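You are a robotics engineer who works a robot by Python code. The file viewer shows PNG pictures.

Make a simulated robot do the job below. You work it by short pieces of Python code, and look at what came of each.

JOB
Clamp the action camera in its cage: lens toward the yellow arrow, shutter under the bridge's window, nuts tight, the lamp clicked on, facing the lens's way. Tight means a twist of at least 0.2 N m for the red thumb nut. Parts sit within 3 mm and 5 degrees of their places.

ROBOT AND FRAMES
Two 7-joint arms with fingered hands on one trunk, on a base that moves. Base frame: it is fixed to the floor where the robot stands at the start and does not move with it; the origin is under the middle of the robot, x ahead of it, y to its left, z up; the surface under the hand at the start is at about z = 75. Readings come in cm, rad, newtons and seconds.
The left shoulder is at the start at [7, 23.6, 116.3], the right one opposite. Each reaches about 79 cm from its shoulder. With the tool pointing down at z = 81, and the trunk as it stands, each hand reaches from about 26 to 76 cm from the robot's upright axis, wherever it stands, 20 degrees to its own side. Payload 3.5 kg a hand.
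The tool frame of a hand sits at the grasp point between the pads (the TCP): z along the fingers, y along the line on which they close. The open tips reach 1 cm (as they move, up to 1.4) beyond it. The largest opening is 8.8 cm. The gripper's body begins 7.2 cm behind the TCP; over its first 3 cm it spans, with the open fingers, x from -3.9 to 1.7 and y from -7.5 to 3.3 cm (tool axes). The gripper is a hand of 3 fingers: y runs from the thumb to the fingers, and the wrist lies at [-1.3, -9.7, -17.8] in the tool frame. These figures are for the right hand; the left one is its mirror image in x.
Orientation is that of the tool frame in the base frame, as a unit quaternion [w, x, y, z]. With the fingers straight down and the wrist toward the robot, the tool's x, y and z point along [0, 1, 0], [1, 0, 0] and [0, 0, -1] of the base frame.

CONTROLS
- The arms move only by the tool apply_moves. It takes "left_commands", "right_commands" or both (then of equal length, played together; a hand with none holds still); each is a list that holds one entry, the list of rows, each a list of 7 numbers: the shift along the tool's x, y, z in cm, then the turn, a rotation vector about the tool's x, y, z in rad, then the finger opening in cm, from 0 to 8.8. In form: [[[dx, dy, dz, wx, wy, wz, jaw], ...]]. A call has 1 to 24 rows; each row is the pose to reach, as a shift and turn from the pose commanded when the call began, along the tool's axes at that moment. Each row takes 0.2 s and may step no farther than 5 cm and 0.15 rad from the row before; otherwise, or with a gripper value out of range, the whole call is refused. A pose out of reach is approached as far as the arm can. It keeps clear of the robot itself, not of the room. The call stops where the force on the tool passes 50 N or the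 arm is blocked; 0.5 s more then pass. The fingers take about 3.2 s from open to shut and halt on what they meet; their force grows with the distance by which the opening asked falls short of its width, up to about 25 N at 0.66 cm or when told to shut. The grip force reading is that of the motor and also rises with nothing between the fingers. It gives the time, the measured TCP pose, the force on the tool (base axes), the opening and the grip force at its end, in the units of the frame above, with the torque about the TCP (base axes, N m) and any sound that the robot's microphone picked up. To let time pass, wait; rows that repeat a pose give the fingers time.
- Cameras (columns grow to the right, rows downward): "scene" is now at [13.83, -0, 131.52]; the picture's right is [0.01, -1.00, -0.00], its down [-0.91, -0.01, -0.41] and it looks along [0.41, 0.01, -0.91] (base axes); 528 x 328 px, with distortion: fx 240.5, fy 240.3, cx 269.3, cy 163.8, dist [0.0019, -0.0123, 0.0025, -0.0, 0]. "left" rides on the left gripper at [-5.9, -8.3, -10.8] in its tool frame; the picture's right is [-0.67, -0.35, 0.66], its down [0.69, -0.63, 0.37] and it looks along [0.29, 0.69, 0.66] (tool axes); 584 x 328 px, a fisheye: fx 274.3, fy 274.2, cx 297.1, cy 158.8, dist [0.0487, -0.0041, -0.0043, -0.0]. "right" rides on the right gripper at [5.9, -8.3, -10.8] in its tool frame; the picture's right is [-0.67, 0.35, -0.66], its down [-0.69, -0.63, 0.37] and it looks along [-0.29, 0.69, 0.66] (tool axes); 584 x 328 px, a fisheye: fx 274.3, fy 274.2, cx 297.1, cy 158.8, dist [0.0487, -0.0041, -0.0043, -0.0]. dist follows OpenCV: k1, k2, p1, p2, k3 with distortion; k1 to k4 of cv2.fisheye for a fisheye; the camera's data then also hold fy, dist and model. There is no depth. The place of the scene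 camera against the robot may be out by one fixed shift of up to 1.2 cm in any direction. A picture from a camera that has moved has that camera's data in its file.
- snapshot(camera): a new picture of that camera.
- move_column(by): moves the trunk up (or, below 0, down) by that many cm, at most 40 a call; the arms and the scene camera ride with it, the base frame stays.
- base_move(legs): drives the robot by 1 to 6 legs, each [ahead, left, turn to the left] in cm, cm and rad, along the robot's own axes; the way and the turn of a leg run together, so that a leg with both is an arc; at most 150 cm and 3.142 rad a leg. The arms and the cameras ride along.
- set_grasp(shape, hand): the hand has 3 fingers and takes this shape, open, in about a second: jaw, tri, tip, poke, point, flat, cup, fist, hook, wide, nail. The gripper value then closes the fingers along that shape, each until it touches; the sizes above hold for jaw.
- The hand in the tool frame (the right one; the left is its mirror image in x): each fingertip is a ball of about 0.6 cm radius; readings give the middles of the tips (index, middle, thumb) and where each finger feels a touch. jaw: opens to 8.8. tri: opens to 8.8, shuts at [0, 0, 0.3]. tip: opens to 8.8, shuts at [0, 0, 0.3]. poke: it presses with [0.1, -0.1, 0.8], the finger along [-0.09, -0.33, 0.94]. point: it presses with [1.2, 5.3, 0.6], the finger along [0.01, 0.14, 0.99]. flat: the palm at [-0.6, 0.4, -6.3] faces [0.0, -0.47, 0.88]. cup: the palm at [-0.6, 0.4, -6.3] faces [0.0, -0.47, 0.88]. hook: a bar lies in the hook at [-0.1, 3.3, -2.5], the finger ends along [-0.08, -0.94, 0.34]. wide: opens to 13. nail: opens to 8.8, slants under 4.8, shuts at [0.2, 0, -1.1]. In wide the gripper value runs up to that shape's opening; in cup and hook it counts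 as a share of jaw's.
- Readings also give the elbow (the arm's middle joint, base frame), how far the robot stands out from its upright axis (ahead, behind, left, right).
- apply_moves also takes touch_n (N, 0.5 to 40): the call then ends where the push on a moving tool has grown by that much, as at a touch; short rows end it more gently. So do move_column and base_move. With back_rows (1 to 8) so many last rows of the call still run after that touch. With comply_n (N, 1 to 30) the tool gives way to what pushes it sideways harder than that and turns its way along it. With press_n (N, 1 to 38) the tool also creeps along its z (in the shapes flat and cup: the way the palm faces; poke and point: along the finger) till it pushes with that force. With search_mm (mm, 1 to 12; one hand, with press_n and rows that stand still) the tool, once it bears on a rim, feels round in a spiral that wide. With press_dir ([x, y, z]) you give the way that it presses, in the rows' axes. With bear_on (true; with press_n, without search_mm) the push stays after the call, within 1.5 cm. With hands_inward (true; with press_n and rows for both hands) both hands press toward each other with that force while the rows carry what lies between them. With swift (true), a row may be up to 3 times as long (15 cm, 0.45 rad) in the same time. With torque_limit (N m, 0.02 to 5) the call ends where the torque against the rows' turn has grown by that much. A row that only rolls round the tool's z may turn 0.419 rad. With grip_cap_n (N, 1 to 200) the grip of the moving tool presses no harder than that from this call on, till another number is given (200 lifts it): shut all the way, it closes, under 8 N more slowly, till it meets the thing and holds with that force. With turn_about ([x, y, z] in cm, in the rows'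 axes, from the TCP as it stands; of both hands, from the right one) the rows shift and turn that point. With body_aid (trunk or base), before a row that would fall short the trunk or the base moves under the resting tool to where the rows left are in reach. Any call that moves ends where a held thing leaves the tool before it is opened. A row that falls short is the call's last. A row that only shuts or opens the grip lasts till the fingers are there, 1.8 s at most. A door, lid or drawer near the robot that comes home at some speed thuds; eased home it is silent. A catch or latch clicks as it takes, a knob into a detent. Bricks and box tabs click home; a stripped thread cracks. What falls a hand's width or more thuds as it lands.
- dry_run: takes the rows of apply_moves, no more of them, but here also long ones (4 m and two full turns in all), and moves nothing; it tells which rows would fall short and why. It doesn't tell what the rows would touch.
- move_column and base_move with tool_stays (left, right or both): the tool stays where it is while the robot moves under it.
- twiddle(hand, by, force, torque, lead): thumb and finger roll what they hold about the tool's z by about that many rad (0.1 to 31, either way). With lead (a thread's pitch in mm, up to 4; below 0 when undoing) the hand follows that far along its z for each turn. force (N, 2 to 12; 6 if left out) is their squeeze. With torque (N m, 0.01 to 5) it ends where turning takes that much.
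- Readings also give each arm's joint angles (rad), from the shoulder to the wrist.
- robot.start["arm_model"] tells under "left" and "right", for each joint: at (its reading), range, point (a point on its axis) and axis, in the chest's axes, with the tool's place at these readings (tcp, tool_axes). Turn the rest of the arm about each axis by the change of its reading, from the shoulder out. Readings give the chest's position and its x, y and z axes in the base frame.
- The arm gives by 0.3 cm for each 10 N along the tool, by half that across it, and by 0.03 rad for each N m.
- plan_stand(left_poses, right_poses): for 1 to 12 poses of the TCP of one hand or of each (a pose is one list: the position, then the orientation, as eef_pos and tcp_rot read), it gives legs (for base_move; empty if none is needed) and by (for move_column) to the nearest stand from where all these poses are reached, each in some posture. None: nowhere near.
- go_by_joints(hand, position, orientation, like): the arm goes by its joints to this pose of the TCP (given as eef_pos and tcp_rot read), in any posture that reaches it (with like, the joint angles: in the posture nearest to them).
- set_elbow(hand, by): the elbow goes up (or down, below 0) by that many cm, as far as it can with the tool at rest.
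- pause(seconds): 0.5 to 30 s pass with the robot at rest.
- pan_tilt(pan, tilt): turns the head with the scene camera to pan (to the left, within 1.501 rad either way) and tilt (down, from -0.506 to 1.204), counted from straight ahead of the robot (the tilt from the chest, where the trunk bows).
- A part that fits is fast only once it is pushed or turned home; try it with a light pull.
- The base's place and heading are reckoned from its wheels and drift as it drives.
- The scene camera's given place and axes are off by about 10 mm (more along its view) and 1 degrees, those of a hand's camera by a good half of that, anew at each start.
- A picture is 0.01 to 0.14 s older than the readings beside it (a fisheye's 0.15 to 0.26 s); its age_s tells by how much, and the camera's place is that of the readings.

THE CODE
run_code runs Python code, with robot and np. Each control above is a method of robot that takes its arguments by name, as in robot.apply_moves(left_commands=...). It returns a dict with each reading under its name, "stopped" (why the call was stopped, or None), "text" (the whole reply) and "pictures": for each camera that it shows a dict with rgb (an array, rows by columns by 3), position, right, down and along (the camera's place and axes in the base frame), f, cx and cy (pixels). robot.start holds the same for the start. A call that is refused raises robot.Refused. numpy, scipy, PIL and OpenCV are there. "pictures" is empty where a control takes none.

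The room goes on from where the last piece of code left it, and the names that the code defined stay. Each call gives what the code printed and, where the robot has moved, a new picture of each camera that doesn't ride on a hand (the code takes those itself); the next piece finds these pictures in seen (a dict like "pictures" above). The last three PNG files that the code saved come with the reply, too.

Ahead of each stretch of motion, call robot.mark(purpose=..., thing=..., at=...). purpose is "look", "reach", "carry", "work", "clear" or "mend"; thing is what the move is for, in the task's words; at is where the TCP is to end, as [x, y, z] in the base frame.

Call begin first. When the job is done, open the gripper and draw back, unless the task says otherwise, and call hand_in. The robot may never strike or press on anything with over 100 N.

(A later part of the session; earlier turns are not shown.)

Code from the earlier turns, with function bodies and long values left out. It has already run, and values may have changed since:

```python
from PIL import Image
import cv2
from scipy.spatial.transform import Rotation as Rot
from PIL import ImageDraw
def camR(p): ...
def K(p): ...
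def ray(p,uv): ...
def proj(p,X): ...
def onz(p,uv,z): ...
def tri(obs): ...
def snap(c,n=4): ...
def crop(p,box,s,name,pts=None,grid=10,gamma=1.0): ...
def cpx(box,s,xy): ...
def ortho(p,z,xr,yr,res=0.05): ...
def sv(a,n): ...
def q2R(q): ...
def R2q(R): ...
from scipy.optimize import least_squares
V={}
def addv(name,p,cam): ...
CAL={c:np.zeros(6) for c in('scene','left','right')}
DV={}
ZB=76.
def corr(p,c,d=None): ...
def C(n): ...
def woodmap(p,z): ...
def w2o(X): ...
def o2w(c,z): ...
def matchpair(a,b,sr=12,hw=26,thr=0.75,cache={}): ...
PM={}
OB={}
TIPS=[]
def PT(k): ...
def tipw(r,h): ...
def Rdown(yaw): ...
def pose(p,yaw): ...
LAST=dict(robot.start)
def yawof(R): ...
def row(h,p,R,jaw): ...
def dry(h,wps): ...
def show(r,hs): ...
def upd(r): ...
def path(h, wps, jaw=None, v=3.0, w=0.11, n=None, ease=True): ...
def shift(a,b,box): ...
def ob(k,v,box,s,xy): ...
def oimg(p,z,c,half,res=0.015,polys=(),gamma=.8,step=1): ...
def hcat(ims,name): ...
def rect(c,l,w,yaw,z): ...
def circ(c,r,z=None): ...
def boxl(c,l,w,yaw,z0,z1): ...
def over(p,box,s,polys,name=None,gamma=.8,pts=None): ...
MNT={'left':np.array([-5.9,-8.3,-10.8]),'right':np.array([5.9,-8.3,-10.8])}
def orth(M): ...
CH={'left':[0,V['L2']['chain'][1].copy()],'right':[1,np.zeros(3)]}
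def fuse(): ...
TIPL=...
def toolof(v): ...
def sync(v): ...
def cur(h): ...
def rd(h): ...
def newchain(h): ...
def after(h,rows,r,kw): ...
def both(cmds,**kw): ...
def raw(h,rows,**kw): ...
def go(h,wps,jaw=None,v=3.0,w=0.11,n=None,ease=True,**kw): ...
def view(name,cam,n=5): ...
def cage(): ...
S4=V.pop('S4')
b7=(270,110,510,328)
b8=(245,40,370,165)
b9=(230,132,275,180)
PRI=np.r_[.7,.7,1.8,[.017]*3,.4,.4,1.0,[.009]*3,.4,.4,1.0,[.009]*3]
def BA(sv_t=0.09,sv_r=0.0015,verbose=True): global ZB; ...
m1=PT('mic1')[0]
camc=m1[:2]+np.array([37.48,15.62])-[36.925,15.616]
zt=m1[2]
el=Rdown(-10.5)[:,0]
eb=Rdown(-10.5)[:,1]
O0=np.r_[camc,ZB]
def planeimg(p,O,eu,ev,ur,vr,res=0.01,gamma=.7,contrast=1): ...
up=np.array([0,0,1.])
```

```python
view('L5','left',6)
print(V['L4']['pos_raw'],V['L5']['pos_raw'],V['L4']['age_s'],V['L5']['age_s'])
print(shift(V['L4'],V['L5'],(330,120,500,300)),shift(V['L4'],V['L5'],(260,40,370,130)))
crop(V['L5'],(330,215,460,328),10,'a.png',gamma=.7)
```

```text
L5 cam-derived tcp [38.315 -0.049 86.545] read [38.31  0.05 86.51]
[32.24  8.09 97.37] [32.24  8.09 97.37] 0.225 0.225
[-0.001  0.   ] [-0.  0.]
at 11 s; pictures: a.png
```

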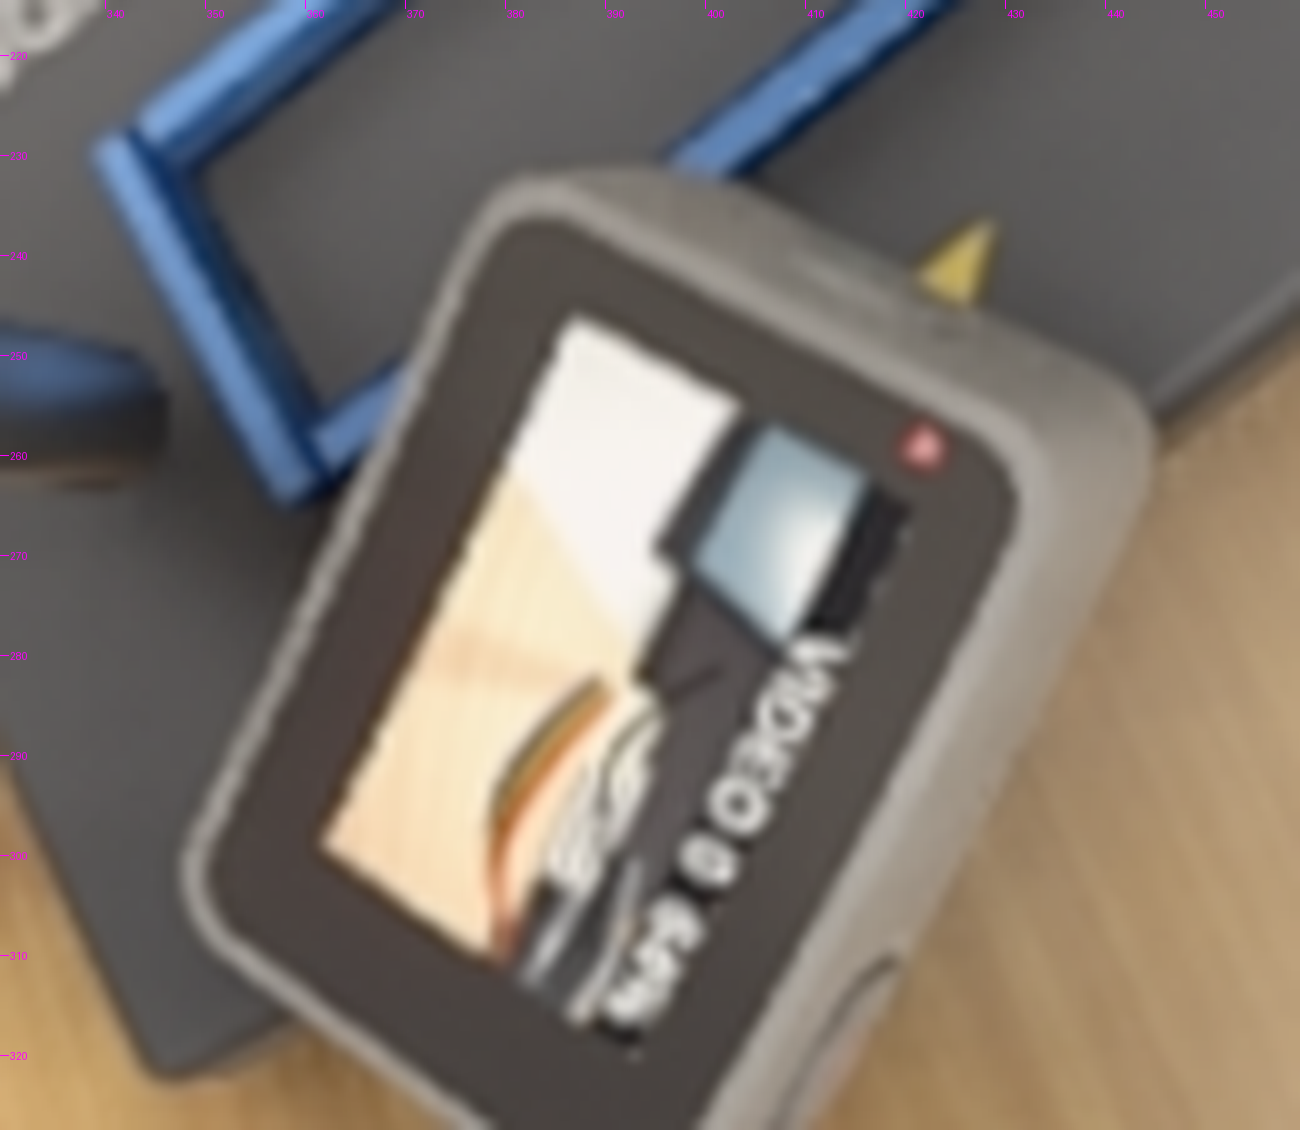

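```python
r=upd(robot.pause(seconds=0.5));show(r,['left'])
view('L5','left',6)
print(V['L4']['pos_raw'],V['L5']['pos_raw'],V['L4']['age_s'],V['L5']['age_s'])
print(shift(V['L4'],V['L5'],(330,120,500,300)),shift(V['L4'],V['L5'],(260,40,370,130)))
crop(V['L5'],b7,6,'a.png',gamma=.7)
```

```text
t 11.7 stopped: None
left [38.32, 0.08, 86.49] yaw -88.6 z [-0.002 -0.    -1.   ] F [0.8, 0.1, 1.2] T [-0.03, -0.01, 0.02] open 0.02 grip 8.9 tips [[-0.49, 0.44, 0.37], [0.88, 0.27, 0.36], [0.04, -0.45, 0.36]]
  > left_mean force: [0.25, -0.28, 0.43]
  > right_mean force: [0.14, 0.26, 0.25]
L5 cam-derived tcp [38.324 -0.018 86.535] read [38.32  0.08 86.49]
[32.24  8.09 97.37] [32.23  8.12 97.35] 0.225 0.234
[-2.845 -3.628] [-2.2   -1.863]
at 12 s; pictures: scene, a.png
```

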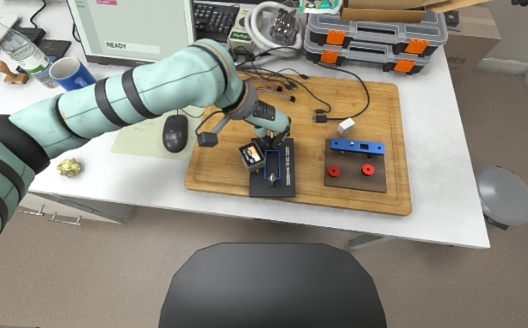

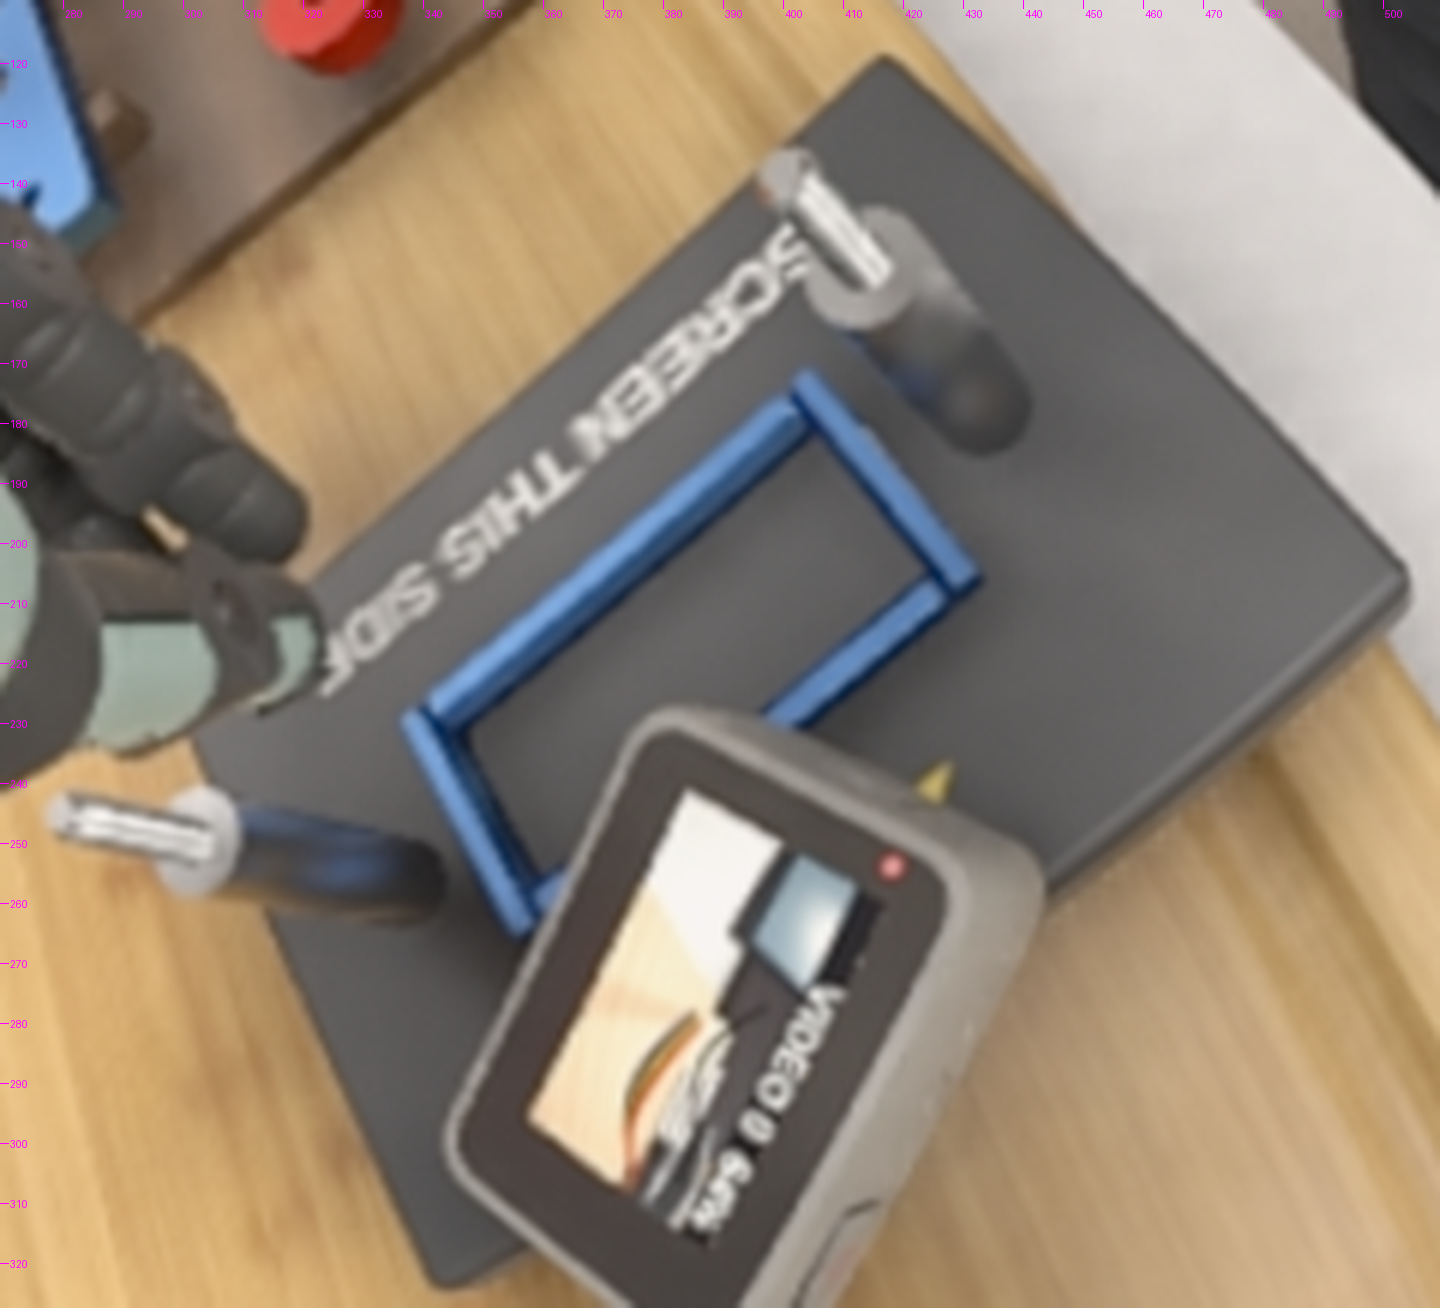

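```python
import inspect
LAG={'L1':0.4,'L2':0.4,'L4':0.5}
_BA=BA
def view(name,cam,n=5,wait=True):
    if wait: upd(robot.pause(seconds=0.5))
    p=addv(name,snap(cam,n),cam)
    if cam!='scene':
        p['T'],p['R']=rd(cam);p['tips']=np.array(LAST[cam+'_fingertips']);p['chain']=(CH[cam][0],CH[cam][1].copy());fuse()
        print(name,'cam-derived tcp',p['pos_raw']-p['Rt']@MNT[cam],'read',p['T'],'F',LAST.get(cam+'_mean force'),'open',LAST[cam+'_opening'],LAST[cam+'_finger_force'])
    return p
def BA(sv_t=0.08,sv_r=0.0015,verbose=True):
    global ZB
    cams=list(CAL);vs=list(V)
    x0=np.r_[np.concatenate([CAL[c] for c in cams]),ZB,np.concatenate([DV.get(v,np.zeros(6)) for v in vs])]
    SG=np.array([[LAG[v]]*3+[0.005]*3 if v in LAG else [sv_t]*3+[sv_r]*3 for v in vs])
    Rr={v:camR(V[v]) for v in vs}
    loc=lambda v,uv: ray(V[v],np.array(uv).reshape(-1,2))@Rr[v]
    ix={v:i for i,v in enumerate(vs)};ci=np.array([cams.index(V[v]['cam']) for v in vs])
    RR=np.array([Rr[v] for v in vs]);PP=np.array([V[v]['position'] for v in vs])
    pm=[(a,b,ms) for (a,b),ms in PM.items() if ms and a in V and b in V]
    ia=np.concatenate([[ix[a]]*len(ms) for a,b,ms in pm]);ib=np.concatenate([[ix[b]]*len(ms) for a,b,ms in pm])
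    da=np.vstack([loc(a,[m[0] for m in ms]) for a,b,ms in pm]);db=np.vstack([loc(b,[m[1] for m in ms]) for a,b,ms in pm])
    obs=[o for o in OB.values() if len(o)>1]
    oi=np.concatenate([[i]*len(o) for i,o in enumerate(obs)]);ov=np.array([ix[v] for o in obs for v in o]);od=np.array([loc(v,uv)[0] for o in obs for v,uv in o.items()])
    S=np.zeros((len(obs),len(oi)));S[oi,np.arange(len(oi))]=1
    tp=[(ix[v],X,loc(v,uv)[0],s) for v,X,uv,s in TIPS]
    def f(x,parts=False):
        z=x[18];E=x[:18].reshape(3,6)[ci]+x[19:].reshape(-1,6)
        Q=RR@Rot.from_rotvec(E[:,3:]).as_matrix();P=PP+np.einsum('nij,nj->ni',RR,E[:,:3])
        A=np.einsum('nij,nj->ni',Q[ia],da);B=np.einsum('nij,nj->ni',Q[ib],db)
        ta=(z-P[ia,2])/A[:,2];tb=(z-P[ib,2])/B[:,2];s=np.hypot(ta/A[:,2],tb/B[:,2])/270*0.3
        r1=(((P[ia]+A*ta[:,None])-(P[ib]+B*tb[:,None]))[:,:2]/s[:,None]).ravel()
        D=np.einsum('nij,nj->ni',Q[ov],od);O=P[ov];M=np.eye(3)-D[:,:,None]*D[:,None,:];w=np.ones(len(oi))
        for it in range(2):
            Mw=M*w[:,None,None]**2
            X=np.linalg.solve((S@Mw.reshape(-1,9)).reshape(-1,3,3),(S@np.einsum('nij,nj->ni',Mw,O))[...,None])[...,0][oi]
            w=1/np.linalg.norm(X-O,axis=1)
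        r2=(np.einsum('nij,nj->ni',M,X-O)*w[:,None]*270/0.4).ravel()
        r3=[np.zeros(0)]
        for v,X,d,s in tp:
            e=x[:18].reshape(3,6)[ci[v]];u=X-(PP[v]+RR[v]@e[:3]);u/=np.linalg.norm(u); r3.append((u-Q[v]@d)*274/s)
        pr=np.r_[x[:18]/PRI,(x[19:].reshape(-1,6)/SG).ravel()]
        rs=[r1,r2,np.concatenate(r3),pr]
        if parts: return rs
        rb=lambda r: np.sign(r)*np.sqrt(4*np.log1p(r*r/4))
        return np.concatenate([rb(rs[0]),rb(rs[1]),rs[2],rs[3]])
    s=least_squares(f,x0,x_scale=np.r_[([1]*3+[.02]*3)*3,1,([1]*3+[.02]*3)*len(vs)],max_nfev=20)
    x=s.x;sd=np.sqrt(np.diag(np.linalg.inv(s.jac.T@s.jac)))
    for i,c in enumerate(cams):
        CAL[c]=x[6*i:6*i+6]
        if verbose: print(c,CAL[c][:3],np.degrees(CAL[c][3:]),'sd',sd[6*i:6*i+3])
    ZB=x[18]
    for i,v in enumerate(vs): DV[v]=x[19+6*i:25+6*i]
    if verbose: print('ZB %.2f %.2f'%(ZB,sd[18]),'rms',[(len(r),round(float(np.sqrt(np.mean(r**2))),2),round(float(np.median(abs(r))),2)) for r in f(x,True) if len(r)]);print({v:DV[v][:3].round(2).tolist() for v in vs[-9:]})
def link(a,bs,sr=12):
    for b in bs: PM[(a,b)]=matchpair(a,b,sr=sr); print(a,b,len(PM[(a,b)]),end='; ')
    print()
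for k,xy in {'plFL':(438,1295),'frFL':(517,938),'frFR':(398,717),'frNR':(809,366),'frNL':(982,572),'shN':(860,267),'postN':(785,173),'shF':(197,839),'postF':(63,814),'arN':(954,756)}.items(): ob(k,'L5',b7,6,xy)
view('S5','scene',6,wait=False)
link('S5',['S0']);link('L5',['L4','L1','S0','L2','R0'])
BA();sync('L5');print(cage())
for k in ('shut','mic1','plFL','arN','frFL','shF','postF','shN','postN','holeA','holeB'): print(k,*PT(k))
crop(V['S5'],b9,22,'c.png',gamma=.7,grid=5)
```

```text
S5 S0 33; 
L5 L4 5; L5 L1 3; L5 S0 2; L5 L2 2; L5 R0 3; 
scene [0.252 0.033 1.606] [-0.445 -0.359  0.091] sd [0.19  0.179 0.222]
left [-0.258  0.078 -0.947] [ 0.284 -0.364 -0.099] sd [0.147 0.107 0.172]
right [-0.004 -0.386 -0.195] [ 0.095  0.104 -0.144] sd [0.184 0.155 0.261]
ZB 77.03 0.26 rms [(524, 0.74, 0.18), (342, 0.34, 0.16), (12, 0.24, 0.22), (78, 0.39, 0.21)]
{'L0': [0.04, -0.02, 0.05], 'R0': [0.0, -0.01, -0.0], 'L1': [0.09, 0.0, 0.09], 'L2': [-0.26, -0.22, -0.22], 'L3': [0.01, 0.07, -0.02], 'L4': [-0.38, -0.14, -0.52], 'S4': [-0.01, -0.0, -0.01], 'L5': [-0.04, -0.02, -0.02], 'S5': [-0.02, -0.0, -0.02]}
sync left [38.328  0.008 86.563] yaw -88.64 [-0.     0.002 -1.   ]
(array([36.961, -0.05 ]), np.float64(0.4421810031796783))
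shut [37.67  17.086 81.802] [array([-0., -0.]), array([-0.,  0.]), array([ 0. , -0.1])]
mic1 [36.655 15.419 81.626] [array([-0.,  0.]), array([ 0., -0.])]
plFL [44.233  5.133 78.593] [array([0.2, 0.1]), array([-0.5,  0.3]), array([0. , 0.4]), array([-0.3, -0. ]), array([-0.4,  0.1]), array([-0.4, -0.6]), array([-0.2, -0.5])]
arN [34.834  3.151 78.665] [array([-0.3,  0. ]), array([ 0.1, -0. ]), array([ 0.1, -0. ]), array([ 0.2, -0.2]), array([ 0.1, -0.1]), array([0.3, 0.1])]
frFL [40.648  1.825 79.26 ] [array([0.4, 0.3]), array([0.1, 0.5]), array([-0.4,  0.2]), array([-0.2, -0. ]), array([-0.4,  0.2]), array([-0.4,  0. ]), array([-0.4,  0.3])]
shF [41.941 -0.022 83.194] [array([0.1, 0.1]), array([ 0., -0.]), array([-0.1,  0.1]), array([-0.1,  0.1])]
postF [41.949 -0.001 85.442] [array([ 0.1, -0.3]), array([-0.2,  0.3]), array([0.3, 0.3]), array([0.2, 0. ]), array([-0. , -0.2])]
shN [31.985 -0.102 83.155] [array([-0.1,  0.1]), array([ 0.1, -0.1]), array([-0.1, -0.2]), array([ 0.1, -0.2]), array([0.5, 0. ])]
postN [31.97  -0.075 85.421] [array([-0. ,  0.2]), array([-0. ,  0.1]), array([-0. , -0.1]), array([-0.4,  0. ])]
holeA [ 42.209 -15.058  80.074] [array([-0., -0.]), array([-0.,  0.])]
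holeB [ 41.069 -24.972  80.026] [array([-0. ,  0.1]), array([ 0.1, -0. ]), array([-0.1, -0. ])]
at 12 s; pictures: c.png
```

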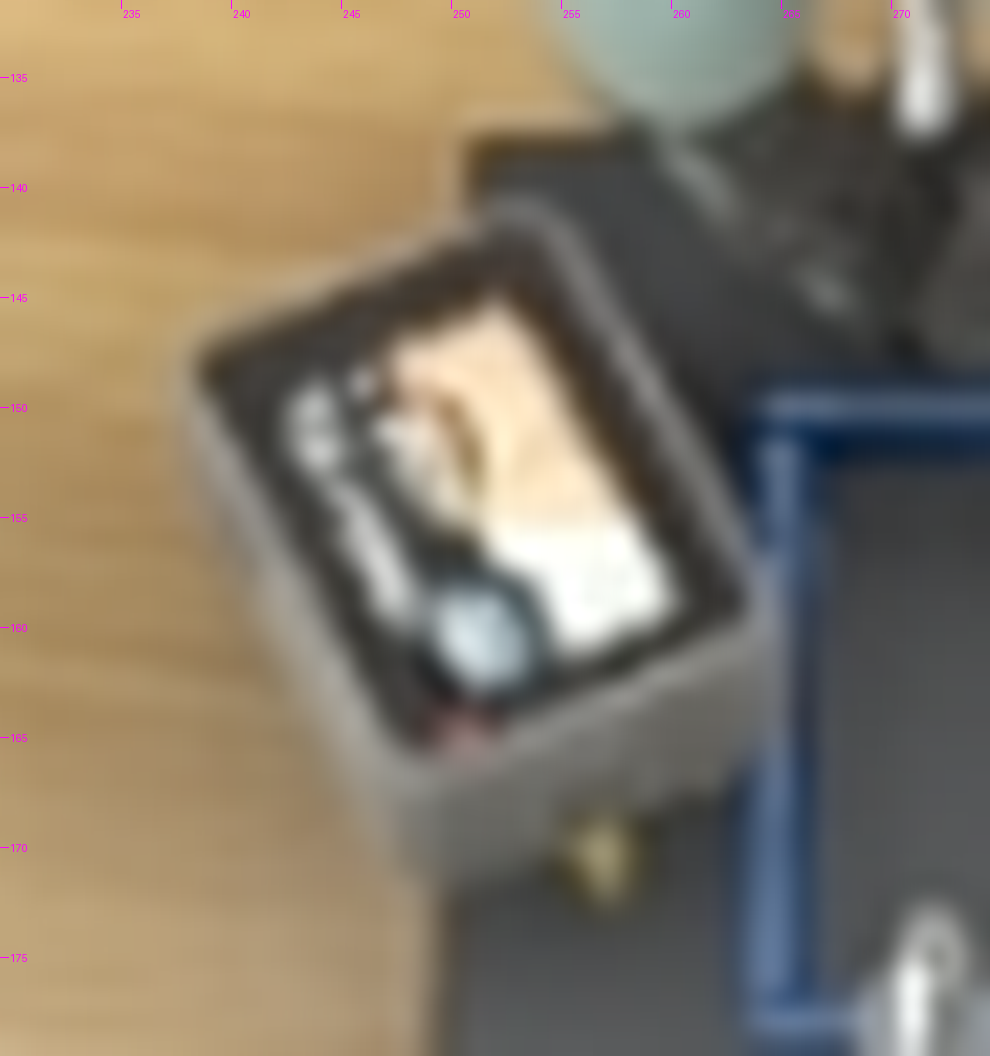

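```python
for k in('scrA','scrB','led'): OB.pop(k)
for k,a,b in (('scrA',(686,788),(684,603)),('scrB',(527,1116),(503,298)),('led',(892,866),(462,730))): ob(k,'L5',b7,6,a);ob(k,'S5',b9,22,b);print(k,*PT(k))
# edge of the black glass, both views
eL=cpx(b7,6,[(600,815),(555,905),(510,1000),(475,1075),(456,1135),(470,1178),(530,1222),(600,1268),(800,1222),(850,1120),(900,1020),(935,945),(946,900),(925,863),(850,820),(770,775),(710,738),(675,724),(640,742)])
eS=cpx(b9,22,[(300,303),(420,255),(600,330),(690,480),(620,668),(520,715),(330,625),(255,490)])
def rr_sd(u,v,a,b,r): 
    q=np.c_[abs(u)-(a-r),abs(v)-(b-r)];return np.linalg.norm(np.maximum(q,0),axis=1)+np.minimum(q.max(1),0)-r
P3=np.array([PT(k)[0] for k in('scrA','scrB','led')])
def fcam(x):
    R=Rot.from_rotvec(x[3:6]).as_matrix();o=[]
    for v,e,w in(('L5',eL,1/.03),('S5',eS,1/.07)):
        p=C(v);d=ray(p,e)@R;c=(p['position']-x[:3])@R;X=c-d*(c[2]/d[:,2])[:,None];o.append(rr_sd(X[:,0],X[:,1],*x[6:9])*w)
    return np.r_[np.concatenate(o),((P3-x[:3])@R)[:,2]/.1]
s=least_squares(fcam,np.r_[38.7,4.5,81,0,0,.5,2.9,2.05,.5]);print(s.x,s.fun.round(1))
Rs=Rot.from_rotvec(s.x[3:6]).as_matrix();print(Rs)  # cols: e_l, e_top, screen normal
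cfall=s.x[:3]-1.15*Rs[:,2];print(cfall)
def rrect(a,b,r):
    o=[]
    for k,(i,j) in enumerate(((1,1),(-1,1),(-1,-1),(1,-1))):
        t=np.linspace(k*np.pi/2,(k+1)*np.pi/2,6);o.append(np.c_[i*(a-r)+r*np.cos(t),j*(b-r)+r*np.sin(t)])
    o=np.vstack(o);return np.vstack([o,o[:1]])
def cammodel(c,R):
    q=rrect(3.05,2.22,.65);sh=rrect(.6,.5,.15)
    L=[np.c_[q,np.full(len(q),z)] for z in(1.15,-1.15)]+[np.c_[sh[:,0]+1.75,np.full(len(sh),2.3),sh[:,1]+.15]]+[circ([-1.3,.9,0],1.2,z) for z in(-1.15,-1.7)]
    return [c+l@R.T for l in L]
hcat([over(C('L5'),(330,215,460,328),7,cammodel(cfall,Rs)),over(C('S5'),b9,15,cammodel(cfall,Rs))],'a.png')
hcat([planeimg(C(v),cfall-3.05*Rs[:,0],-Rs[:,1],Rs[:,2],(-2.8,2.8),(-2,2),contrast=3) for v in('L5','L4','S5')],'b.png')
```

```text
scrA [36.976  2.48  81.737] [array([-0.4,  0.1]), array([-0. ,  0.1])]
scrB [40.491  4.465 81.592] [array([-0.8,  0.3]), array([-0. ,  0.2])]
led [35.486  4.61  82.   ] [array([ 0.3, -0. ]), array([ 0. , -0.1])]
[38.315  4.688 81.752 -0.01   0.111  0.486  2.795  2.025  0.658] [-0.8  0.6  0.6 -0.1 -0.4  1.5  0.2 -2.2  2.   0.3 -0.1 -0.7 -0.2 -1.4 -1.1  0.1  2.   2.1 -0.5  1.3  0.6 -0.7 -0.4 -1.5 -1.2 -1.2 -0.8 -2.3  0.6 -0.5]
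[[ 0.878 -0.466  0.105]
 [ 0.465  0.884  0.036]
 [-0.109  0.017  0.994]]
[38.195  4.647 80.609]
at 12 s; pictures: a.png, b.png
```

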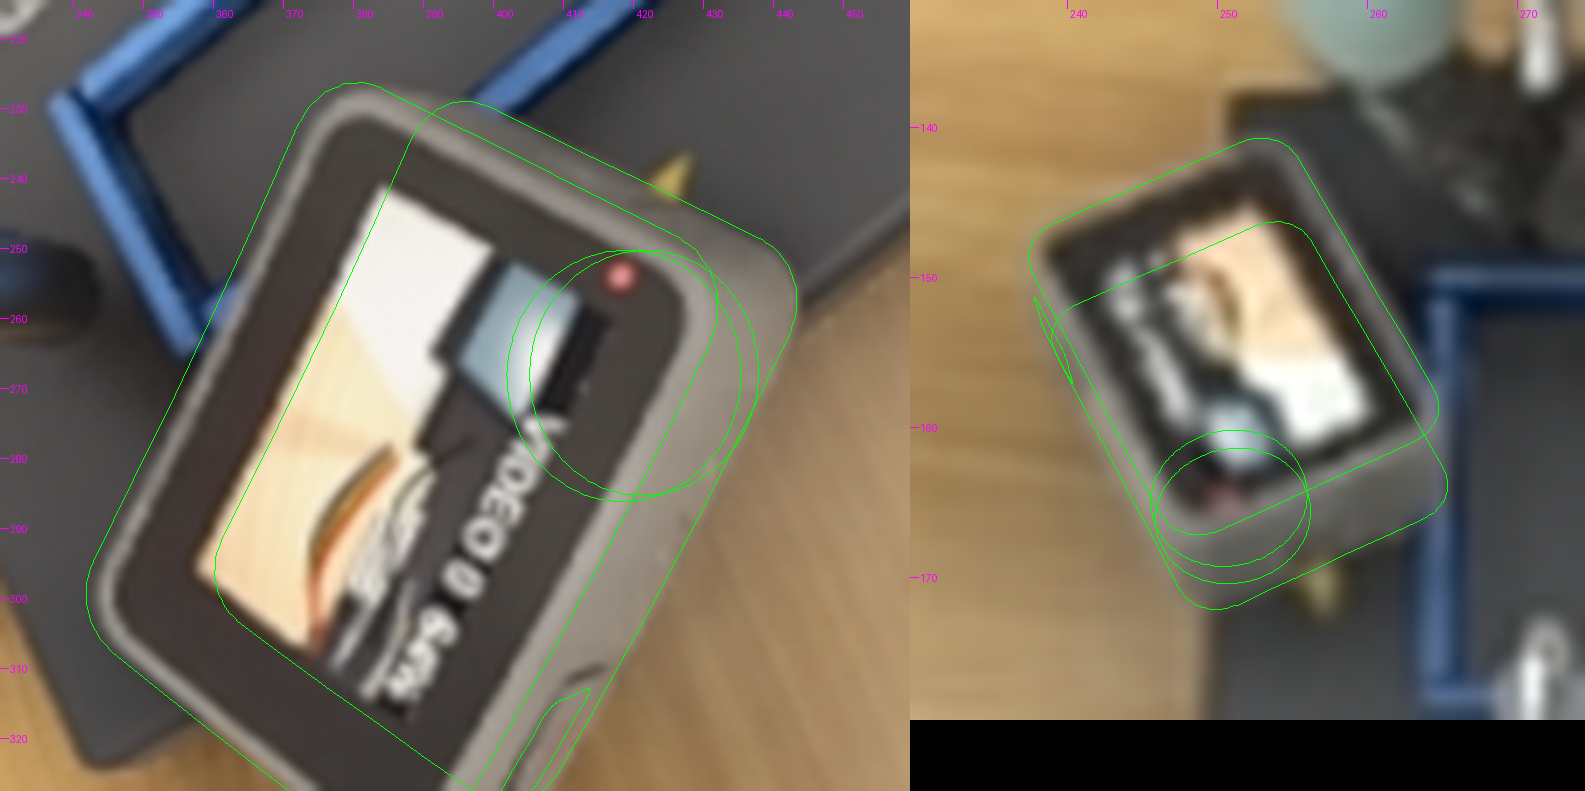

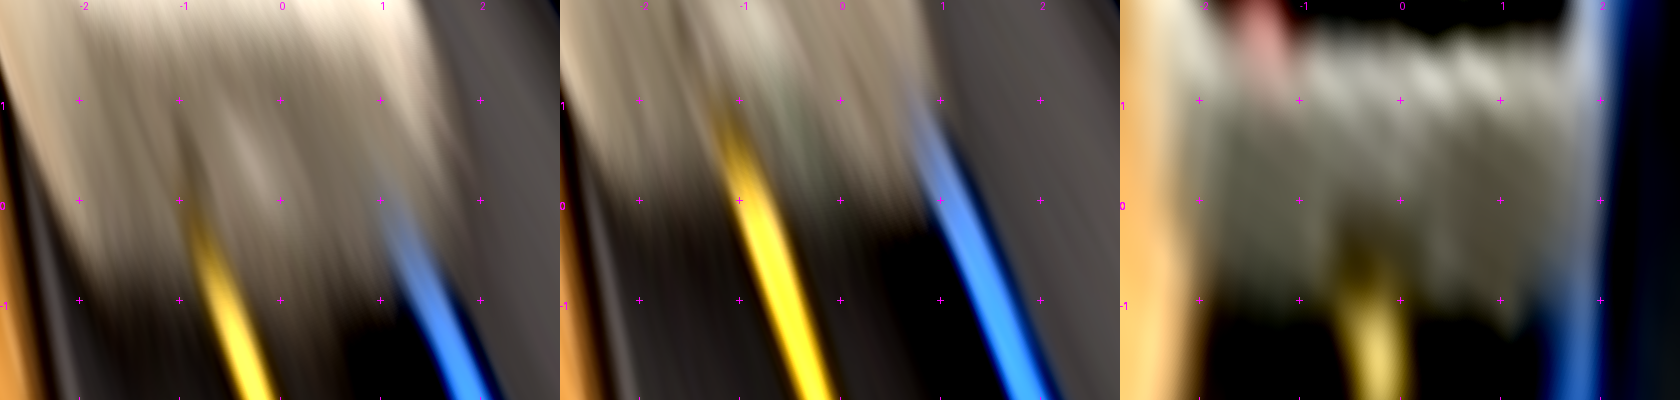

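```python
al,th=np.radians(12),np.radians(60)
yt=np.array([np.cos(al),-np.sin(al),0]);m=np.array([np.sin(al),np.cos(al),0]);zt_=-(np.array([0,0,1])*np.cos(th)+m*np.sin(th))
G=np.c_[np.cross(yt,zt_),yt,zt_];gp=np.array([0,1.1,0.15])-0.15*zt_   # tool in camera-body frame
Rp=Rs@G;pp=cfall+Rs@gp
Rup=np.c_[[1,0,0],[0,0,1],[0,-1,0]].astype(float);cup=np.array([37,9.5,ZB+2.25])
Rq=Rup@G;pq=cup+Rup@gp
print(pp,Rp,pq,Rq)
dry('left',[([40,2,89],-88),([48,10,88],-88),(pp-6*Rp[:,2]+[0,0,2],Rp),(pp,Rp),(pp+[0,1,1],Rp),(pq+[0,0,2],Rq),(pq,Rq)])
robot.mark(purpose='mend',thing='action camera',at=[48,10,88])
r=go('left',[([39.5,2.5,88.5],-88),([48,10,88],-86)],jaw=8.2)
view('L6','left');link('L6',['L1','L0','L2','L5']);BA();sync('L6')
over(C('L6'),(330,70,490,230),7,[],'a.png',gamma=.7)
hcat([planeimg(C('L6'),cfall+3.05*Rs[:,0],Rs[:,1],Rs[:,2],(-2.8,2.8),(-2,2),contrast=2),over(C('L6'),(350,80,480,200),7,cammodel(cfall,Rs))],'b.png')
```

```text
[37.67   5.753 80.851] [[-0.227  0.956  0.185]
 [ 0.45   0.271 -0.851]
 [-0.864 -0.11  -0.492]] [37.027  9.275 80.505] [[ 0.104  0.978 -0.18 ]
 [ 0.866  0.     0.5  ]
 [ 0.489 -0.208 -0.847]]
left every row is in reach
left fingertips at the last pose, as now bent (base frame): [[37.2, 9.1, 79.9], [37.3, 10.3, 80.7], [36.4, 9.5, 80.4]]
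t 13.3 stopped: None
left [48.1, 10.1, 88.02] yaw -86.2 z [-0.002 -0.004 -1.   ] F [0.2, -0.3, 0.0] T [0.05, -0.02, 0.01] open 8.13 grip 0.1 tips [[-0.44, 4.32, 0.33], [0.89, 4.66, 0.3], [-0.02, -4.67, 0.19]]
  > left joints allow a turn about the tool's z of: [4.014, -2.094]
  est [48. 10. 88.] reading-est [0.1  0.1  0.02]
L6 cam-derived tcp [48.088 10.006 87.912] read [48.07 10.11 87.98] F [-0.25, 0.22, 0.25] open 8.13 0.1
L6 L1 14; L6 L0 11; L6 L2 15; L6 L5 3; 
scene [ 0.234 -0.036  1.657] [-0.517 -0.338  0.086] sd [0.187 0.176 0.22 ]
left [-0.289  0.072 -0.868] [ 0.23  -0.249 -0.163] sd [0.145 0.103 0.159]
right [ 0.02  -0.397 -0.094] [ 0.074  0.049 -0.175] sd [0.181 0.152 0.249]
ZB 76.94 0.24 rms [(610, 0.97, 0.2), (342, 0.34, 0.17), (12, 0.25, 0.21), (84, 0.43, 0.24)]
{'R0': [0.0, -0.01, -0.0], 'L1': [0.1, -0.02, 0.1], 'L2': [-0.26, -0.2, -0.22], 'L3': [0.04, 0.09, -0.03], 'L4': [-0.35, -0.12, -0.53], 'S4': [-0.01, -0.01, -0.01], 'L5': [-0.03, 0.01, -0.03], 'S5': [-0.02, 0.0, -0.02], 'L6': [-0.04, -0.04, -0.01]}
sync left [48.042 10.015 87.985] yaw -85.97 [-0.002 -0.001 -1.   ]
at 14 s; pictures: scene, a.png, b.png
```

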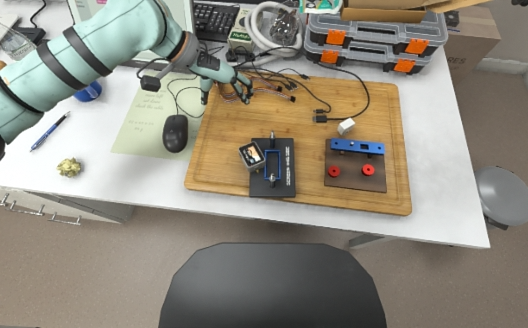

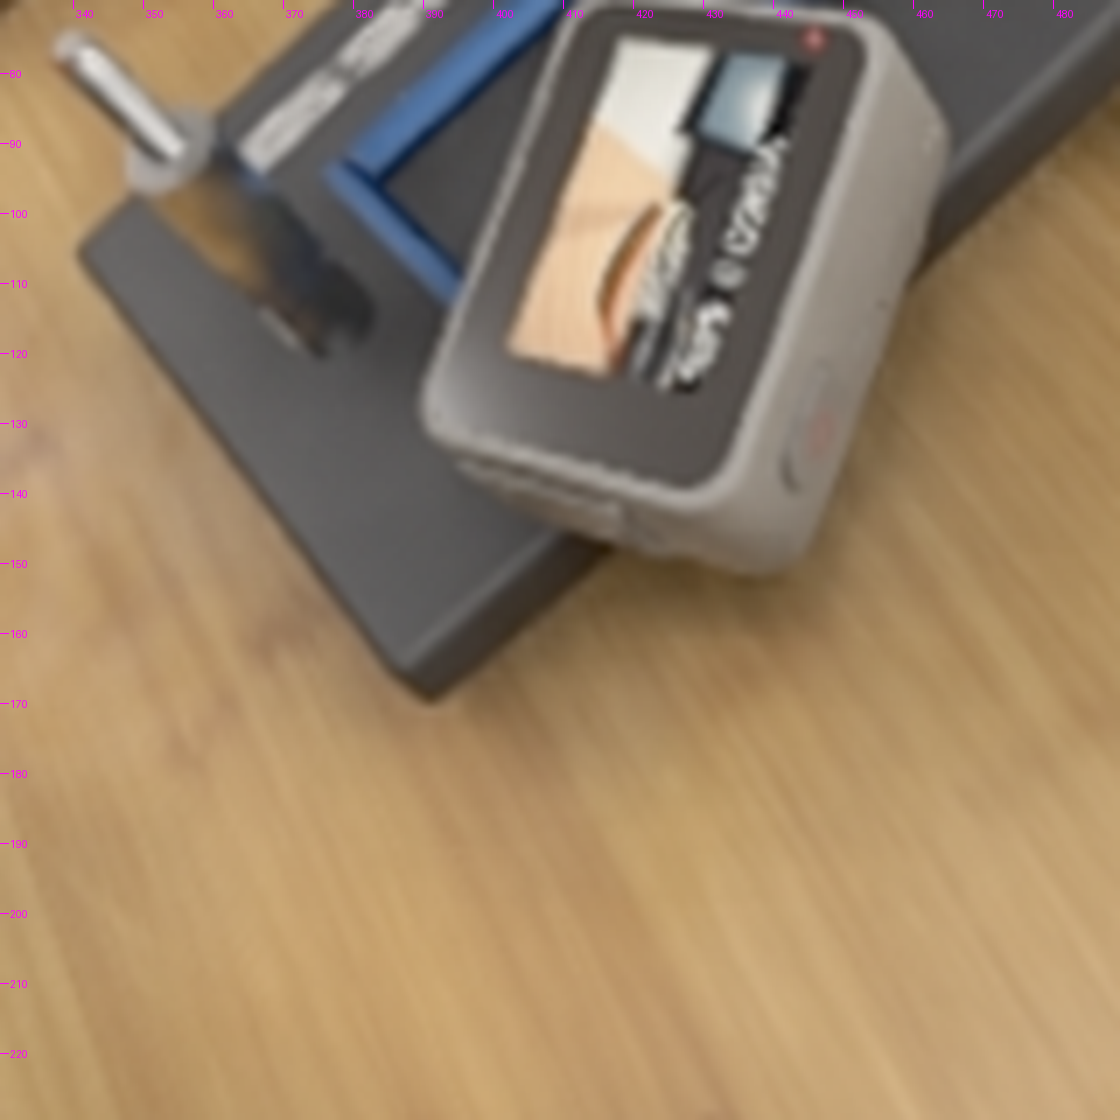

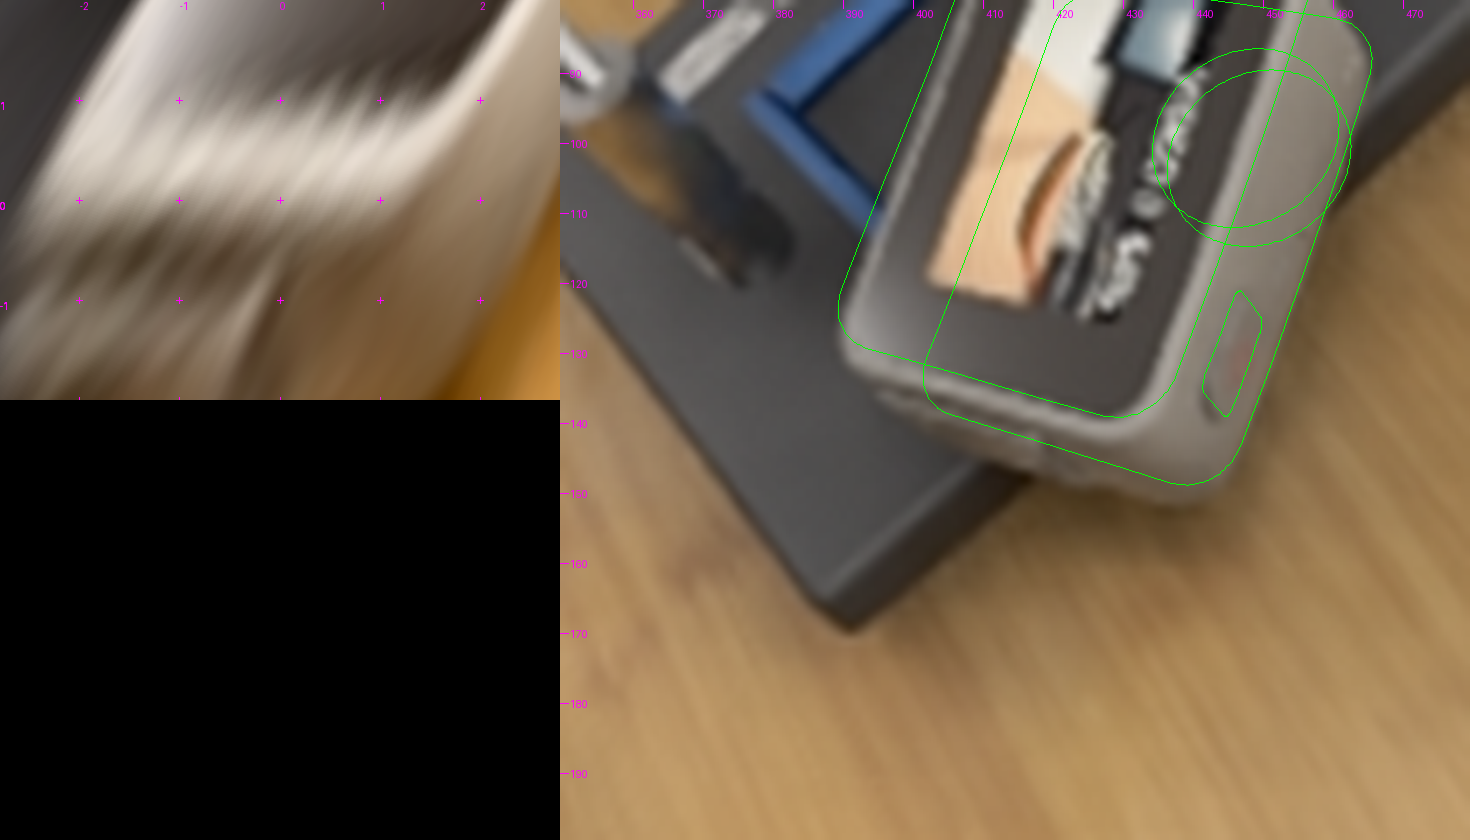

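```python
b10=(330,70,490,230)
for k,xy in {'scrA':(619,36),'scrB':(504,352),'led':(814,39),'postF':(70,51),'shF':(171,150),'frFR':(322,172)}.items(): ob(k,'L6',b10,7,xy)
OB['scrB'].pop('S5');OB['scrA'].pop('S5')
BA();sync('L6');print(cage())
for k in('scrA','scrB','led','postF','shF'):print(k,*PT(k))
e6=cpx(b10,7,[(545,90),(505,190),(465,300),(500,440),(580,465),(660,487),(700,490),(735,440),(780,310),(830,160),(864,60),(845,28),(760,17),(660,8),(595,6)])
P3=np.array([PT(k)[0] for k in('scrA','scrB','led')])
def fcam(x):
    R=Rot.from_rotvec(x[3:6]).as_matrix();o=[]
    for v,e,w in(('L5',eL,1/.03),('S5',eS,1/.1),('L6',e6,1/.04)):
        p=C(v);d=ray(p,e)@R;c=(p['position']-x[:3])@R;X=c-d*(c[2]/d[:,2])[:,None];o.append(rr_sd(X[:,0],X[:,1],*x[6:9])*w)
    return np.r_[np.concatenate(o),((P3-x[:3])@R)[:,2]/.05]
s=least_squares(fcam,np.r_[38.7,4.5,81,0,0,.5,2.9,2.05,.5]);print(s.x,s.fun.round(1))
Rs=Rot.from_rotvec(s.x[3:6]).as_matrix();cfall=s.x[:3]-1.17*Rs[:,2];print(cfall,Rs)
SCR=(P3-cfall)@Rs;print(SCR)
hcat([over(C('L5'),(330,215,460,328),6,cammodel(cfall,Rs)),over(C('L6'),(370,55,480,170),6,cammodel(cfall,Rs))],'a.png')
Rp=Rs@G;pp=cfall+Rs@gp
def clearance(h,p,R,obst):
    sx=1 if h=='right' else -1
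    Y=(obst-p)@R*[sx,1,1]
    def bx(lo,hi): return np.linalg.norm(np.maximum(np.maximum(np.array(lo)-Y,Y-np.array(hi)),0),axis=1).min()
    return dict(tips=bx([-1.6,-5.7,-3],[1.2,6.2,.9]),fing=bx([-2.4,-5.7,-7.2],[2,6.2,-3]),body=bx([-4.2,-8,-11],[2,3.5,-7.2]),cam=np.linalg.norm(Y-[6.3,-9.3,-11.8],axis=1).min()-2.3,wrist=np.linalg.norm(Y-[-1.3,-9.7,-17.8],axis=1).min()-6.5)
posts=np.array([[*PT(k)[0][:2],z] for k in('postF','postN') for z in np.arange(78.5,85.6,.5)])
floor=np.array([[x,y,77 if not(29<x<44.5 and abs(y)<5.3) else 78.6] for x in np.arange(20,60,.7) for y in np.arange(-30,30,.7)])
from scipy.spatial.transform import Slerp
def chk(h,wps,n=5):
    for (a,Ra),(b,Rb) in zip(wps[:-1],wps[1:]):
        sl=Slerp([0,1],Rot.from_matrix([Ra,Rb]))
        for nm,o in(('posts',posts),('floor',floor)):
            cs=[clearance(h,np.array(a)*(1-t)+np.array(b)*t,sl(t).as_matrix(),o) for t in np.linspace(0,1,n)]
            print(nm,{k:round(float(min(c[k] for c in cs)),1) for k in cs[0]},end='  ')
        print()
pre=pp-4*Rp[:,2]+[0,0,.5]
chk('left',[cur('left'),(pre,Rp),(pp,Rp),(pq+[0,0,2],Rq),(pq,Rq)],9)
```

```text
scene [ 0.3   -0.056  1.646] [-0.528 -0.393  0.096] sd [0.185 0.176 0.22 ]
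left [-0.29   0.041 -0.891] [ 0.215 -0.264 -0.11 ] sd [0.145 0.102 0.159]
right [ 0.01  -0.386 -0.092] [ 0.083  0.039 -0.154] sd [0.18  0.152 0.249]
ZB 76.97 0.24 rms [(610, 0.99, 0.2), (354, 0.36, 0.18), (12, 0.23, 0.22), (84, 0.42, 0.25)]
{'R0': [0.0, -0.0, -0.0], 'L1': [0.08, -0.01, 0.1], 'L2': [-0.27, -0.18, -0.21], 'L3': [0.03, 0.1, -0.03], 'L4': [-0.36, -0.1, -0.51], 'S4': [-0.01, -0.01, -0.01], 'L5': [-0.04, 0.02, -0.01], 'S5': [-0.02, -0.0, -0.01], 'L6': [-0.03, -0.05, -0.03]}
sync left [48.022 10.021 88.011] yaw -86.00 [-0.001 -0.001 -1.   ]
(array([37.007, -0.069]), np.float64(0.39511965403889654))
scrA [36.989  2.476 81.759] [array([-0.5, -0.1]), array([0.4, 0.1])]
scrB [40.664  4.354 81.153] [array([-0.1, -0. ]), array([0.1, 0. ])]
led [35.566  4.575 81.862] [array([0. , 0.3]), array([ 0.2, -0.1]), array([ 0.4, -0.1])]
postF [42.006 -0.024 85.364] [array([ 0.2, -0.3]), array([-0.4,  0. ]), array([0.3, 0.3]), array([0.2, 0.2]), array([ 0. , -0.1]), array([ 0.3, -0.4])]
shF [41.993 -0.046 83.107] [array([0.1, 0.1]), array([-0.1, -0.3]), array([-0. ,  0.1]), array([-0. ,  0.2]), array([ 0.1, -0.3])]
[38.482  4.608 81.439  0.003  0.137  0.474  2.861  2.054  0.628] [-0.5  0.9  0.9  0.2 -0.4  1.7 -0.  -3.2  3.2  1.3  0.6 -0.1  0.6 -0.3 -0.1  0.6  2.1  1.7 -1.   1.1  0.9 -1.4 -1.1 -1.7 -1.3 -0.2  0.2 -0.2  0.6 -0.3  0.2
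  0.6  0.1  0.9 -1.4 -2.3 -2.9 -1.4 -0.2 -0.8 -1.7 -0.7  1.1 -0.   0.6]
[38.327  4.574 80.28 ] [[ 0.881 -0.455  0.133]
 [ 0.455  0.89   0.029]
 [-0.131  0.035  0.991]]
[[-2.327 -1.207  1.227]
 [ 1.844 -1.227  1.169]
 [-2.638  1.312  1.201]]
posts {'tips': 6.4, 'fing': 8.0, 'body': 12.4, 'cam': 15.4, 'wrist': 18.0}  floor {'tips': 3.4, 'fing': 4.7, 'body': 5.6, 'cam': 16.3, 'wrist': 8.7}  
posts {'tips': 3.1, 'fing': 5.9, 'body': 9.4, 'cam': 11.1, 'wrist': 14.0}  floor {'tips': 0.4, 'fing': 2.2, 'body': 3.1, 'cam': 13.2, 'wrist': 6.2}  
posts {'tips': 3.1, 'fing': 4.2, 'body': 4.1, 'cam': 4.4, 'wrist': 8.4}  floor {'tips': 0.4, 'fing': 2.2, 'body': 3.1, 'cam': 10.5, 'wrist': 6.2}  
posts {'tips': 6.8, 'fing': 4.0, 'body': 3.1, 'cam': 2.8, 'wrist': 6.4}  floor {'tips': 0.9, 'fing': 2.4, 'body': 6.3, 'cam': 8.5, 'wrist': 13.1}
at 14 s; pictures: a.png
```

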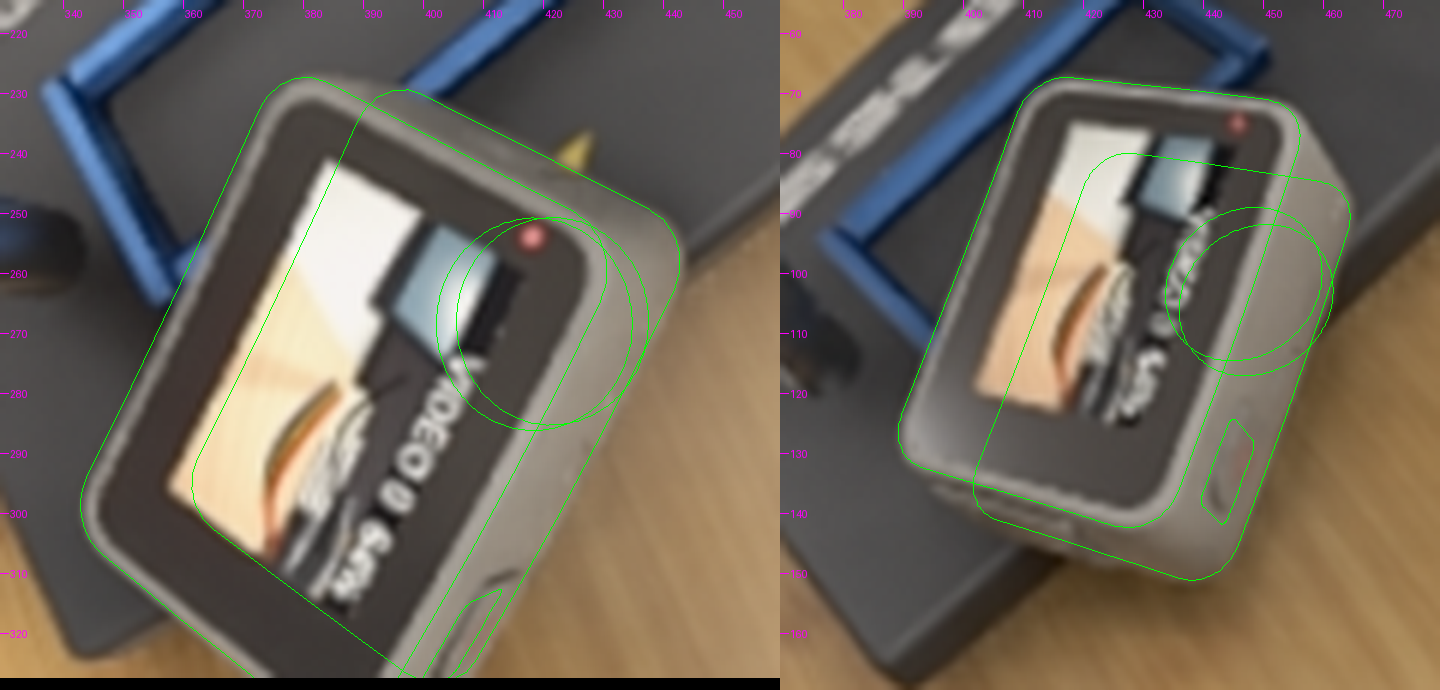

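```python
robot.mark(purpose='mend',thing='action camera',at=[float(a) for a in pp])
pre=pp-3*Rp[:,2]
r=go('left',[(pre,Rp)],jaw=8.2,w=0.12)
view('L7','left');link('L7',['L1','L2','L6','L3']);BA();sync('L7')
over(C('L7'),(0,0,584,328),2.5,cammodel(cfall,Rs),'a.png',pts=[PT(k)[0] for k in OB])
over(C('L7'),(250,110,450,310),6,[],'b.png',pts=[PT(k)[0] for k in OB])
```

```text
t 18.3 stopped: None
left [37.28, 8.28, 82.15] yaw 15.4 z [ 0.162 -0.85  -0.5  ] F [0.3, -0.8, -0.6] T [-0.02, 0.0, 0.01] open 8.13 grip 0.0 tips [[-0.44, 4.32, 0.33], [0.89, 4.66, 0.3], [-0.02, -4.67, 0.19]]
  > left joints allow a turn about the tool's z of: [5.236, -1.047]
  est [37.342  8.236 82.046] reading-est [-0.062  0.044  0.104]
L7 cam-derived tcp [37.333  8.136 81.991] read [37.24  8.33 82.09] F [-0.33, 0.06, -0.49] open 8.13 0.0
L7 L1 8; L7 L2 6; L7 L6 6; L7 L3 6; 
scene [0.217 0.028 1.765] [-0.531 -0.329  0.175] sd [0.169 0.159 0.177]
left [-0.161  0.141 -0.798] [ 0.299 -0.276 -0.028] sd [0.069 0.066 0.107]
right [-0.056 -0.35  -0.022] [-0.021  0.032 -0.132] sd [0.175 0.142 0.2  ]
ZB 76.78 0.12 rms [(662, 0.97, 0.19), (354, 0.36, 0.18), (12, 0.42, 0.36), (90, 0.42, 0.23)]
{'L1': [0.04, 0.01, 0.13], 'L2': [-0.29, -0.17, -0.18], 'L3': [0.0, 0.1, 0.01], 'L4': [-0.35, -0.1, -0.5], 'S4': [-0.01, -0.01, -0.01], 'L5': [-0.02, 0.02, -0.0], 'S5': [-0.02, -0.0, -0.01], 'L6': [-0.03, -0.04, -0.02], 'L7': [0.04, 0.01, -0.06]}
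sync left [37.265  8.223 82.056] yaw 15.23 [ 0.162 -0.85  -0.501]
at 19 s; pictures: scene, a.png, b.png
```

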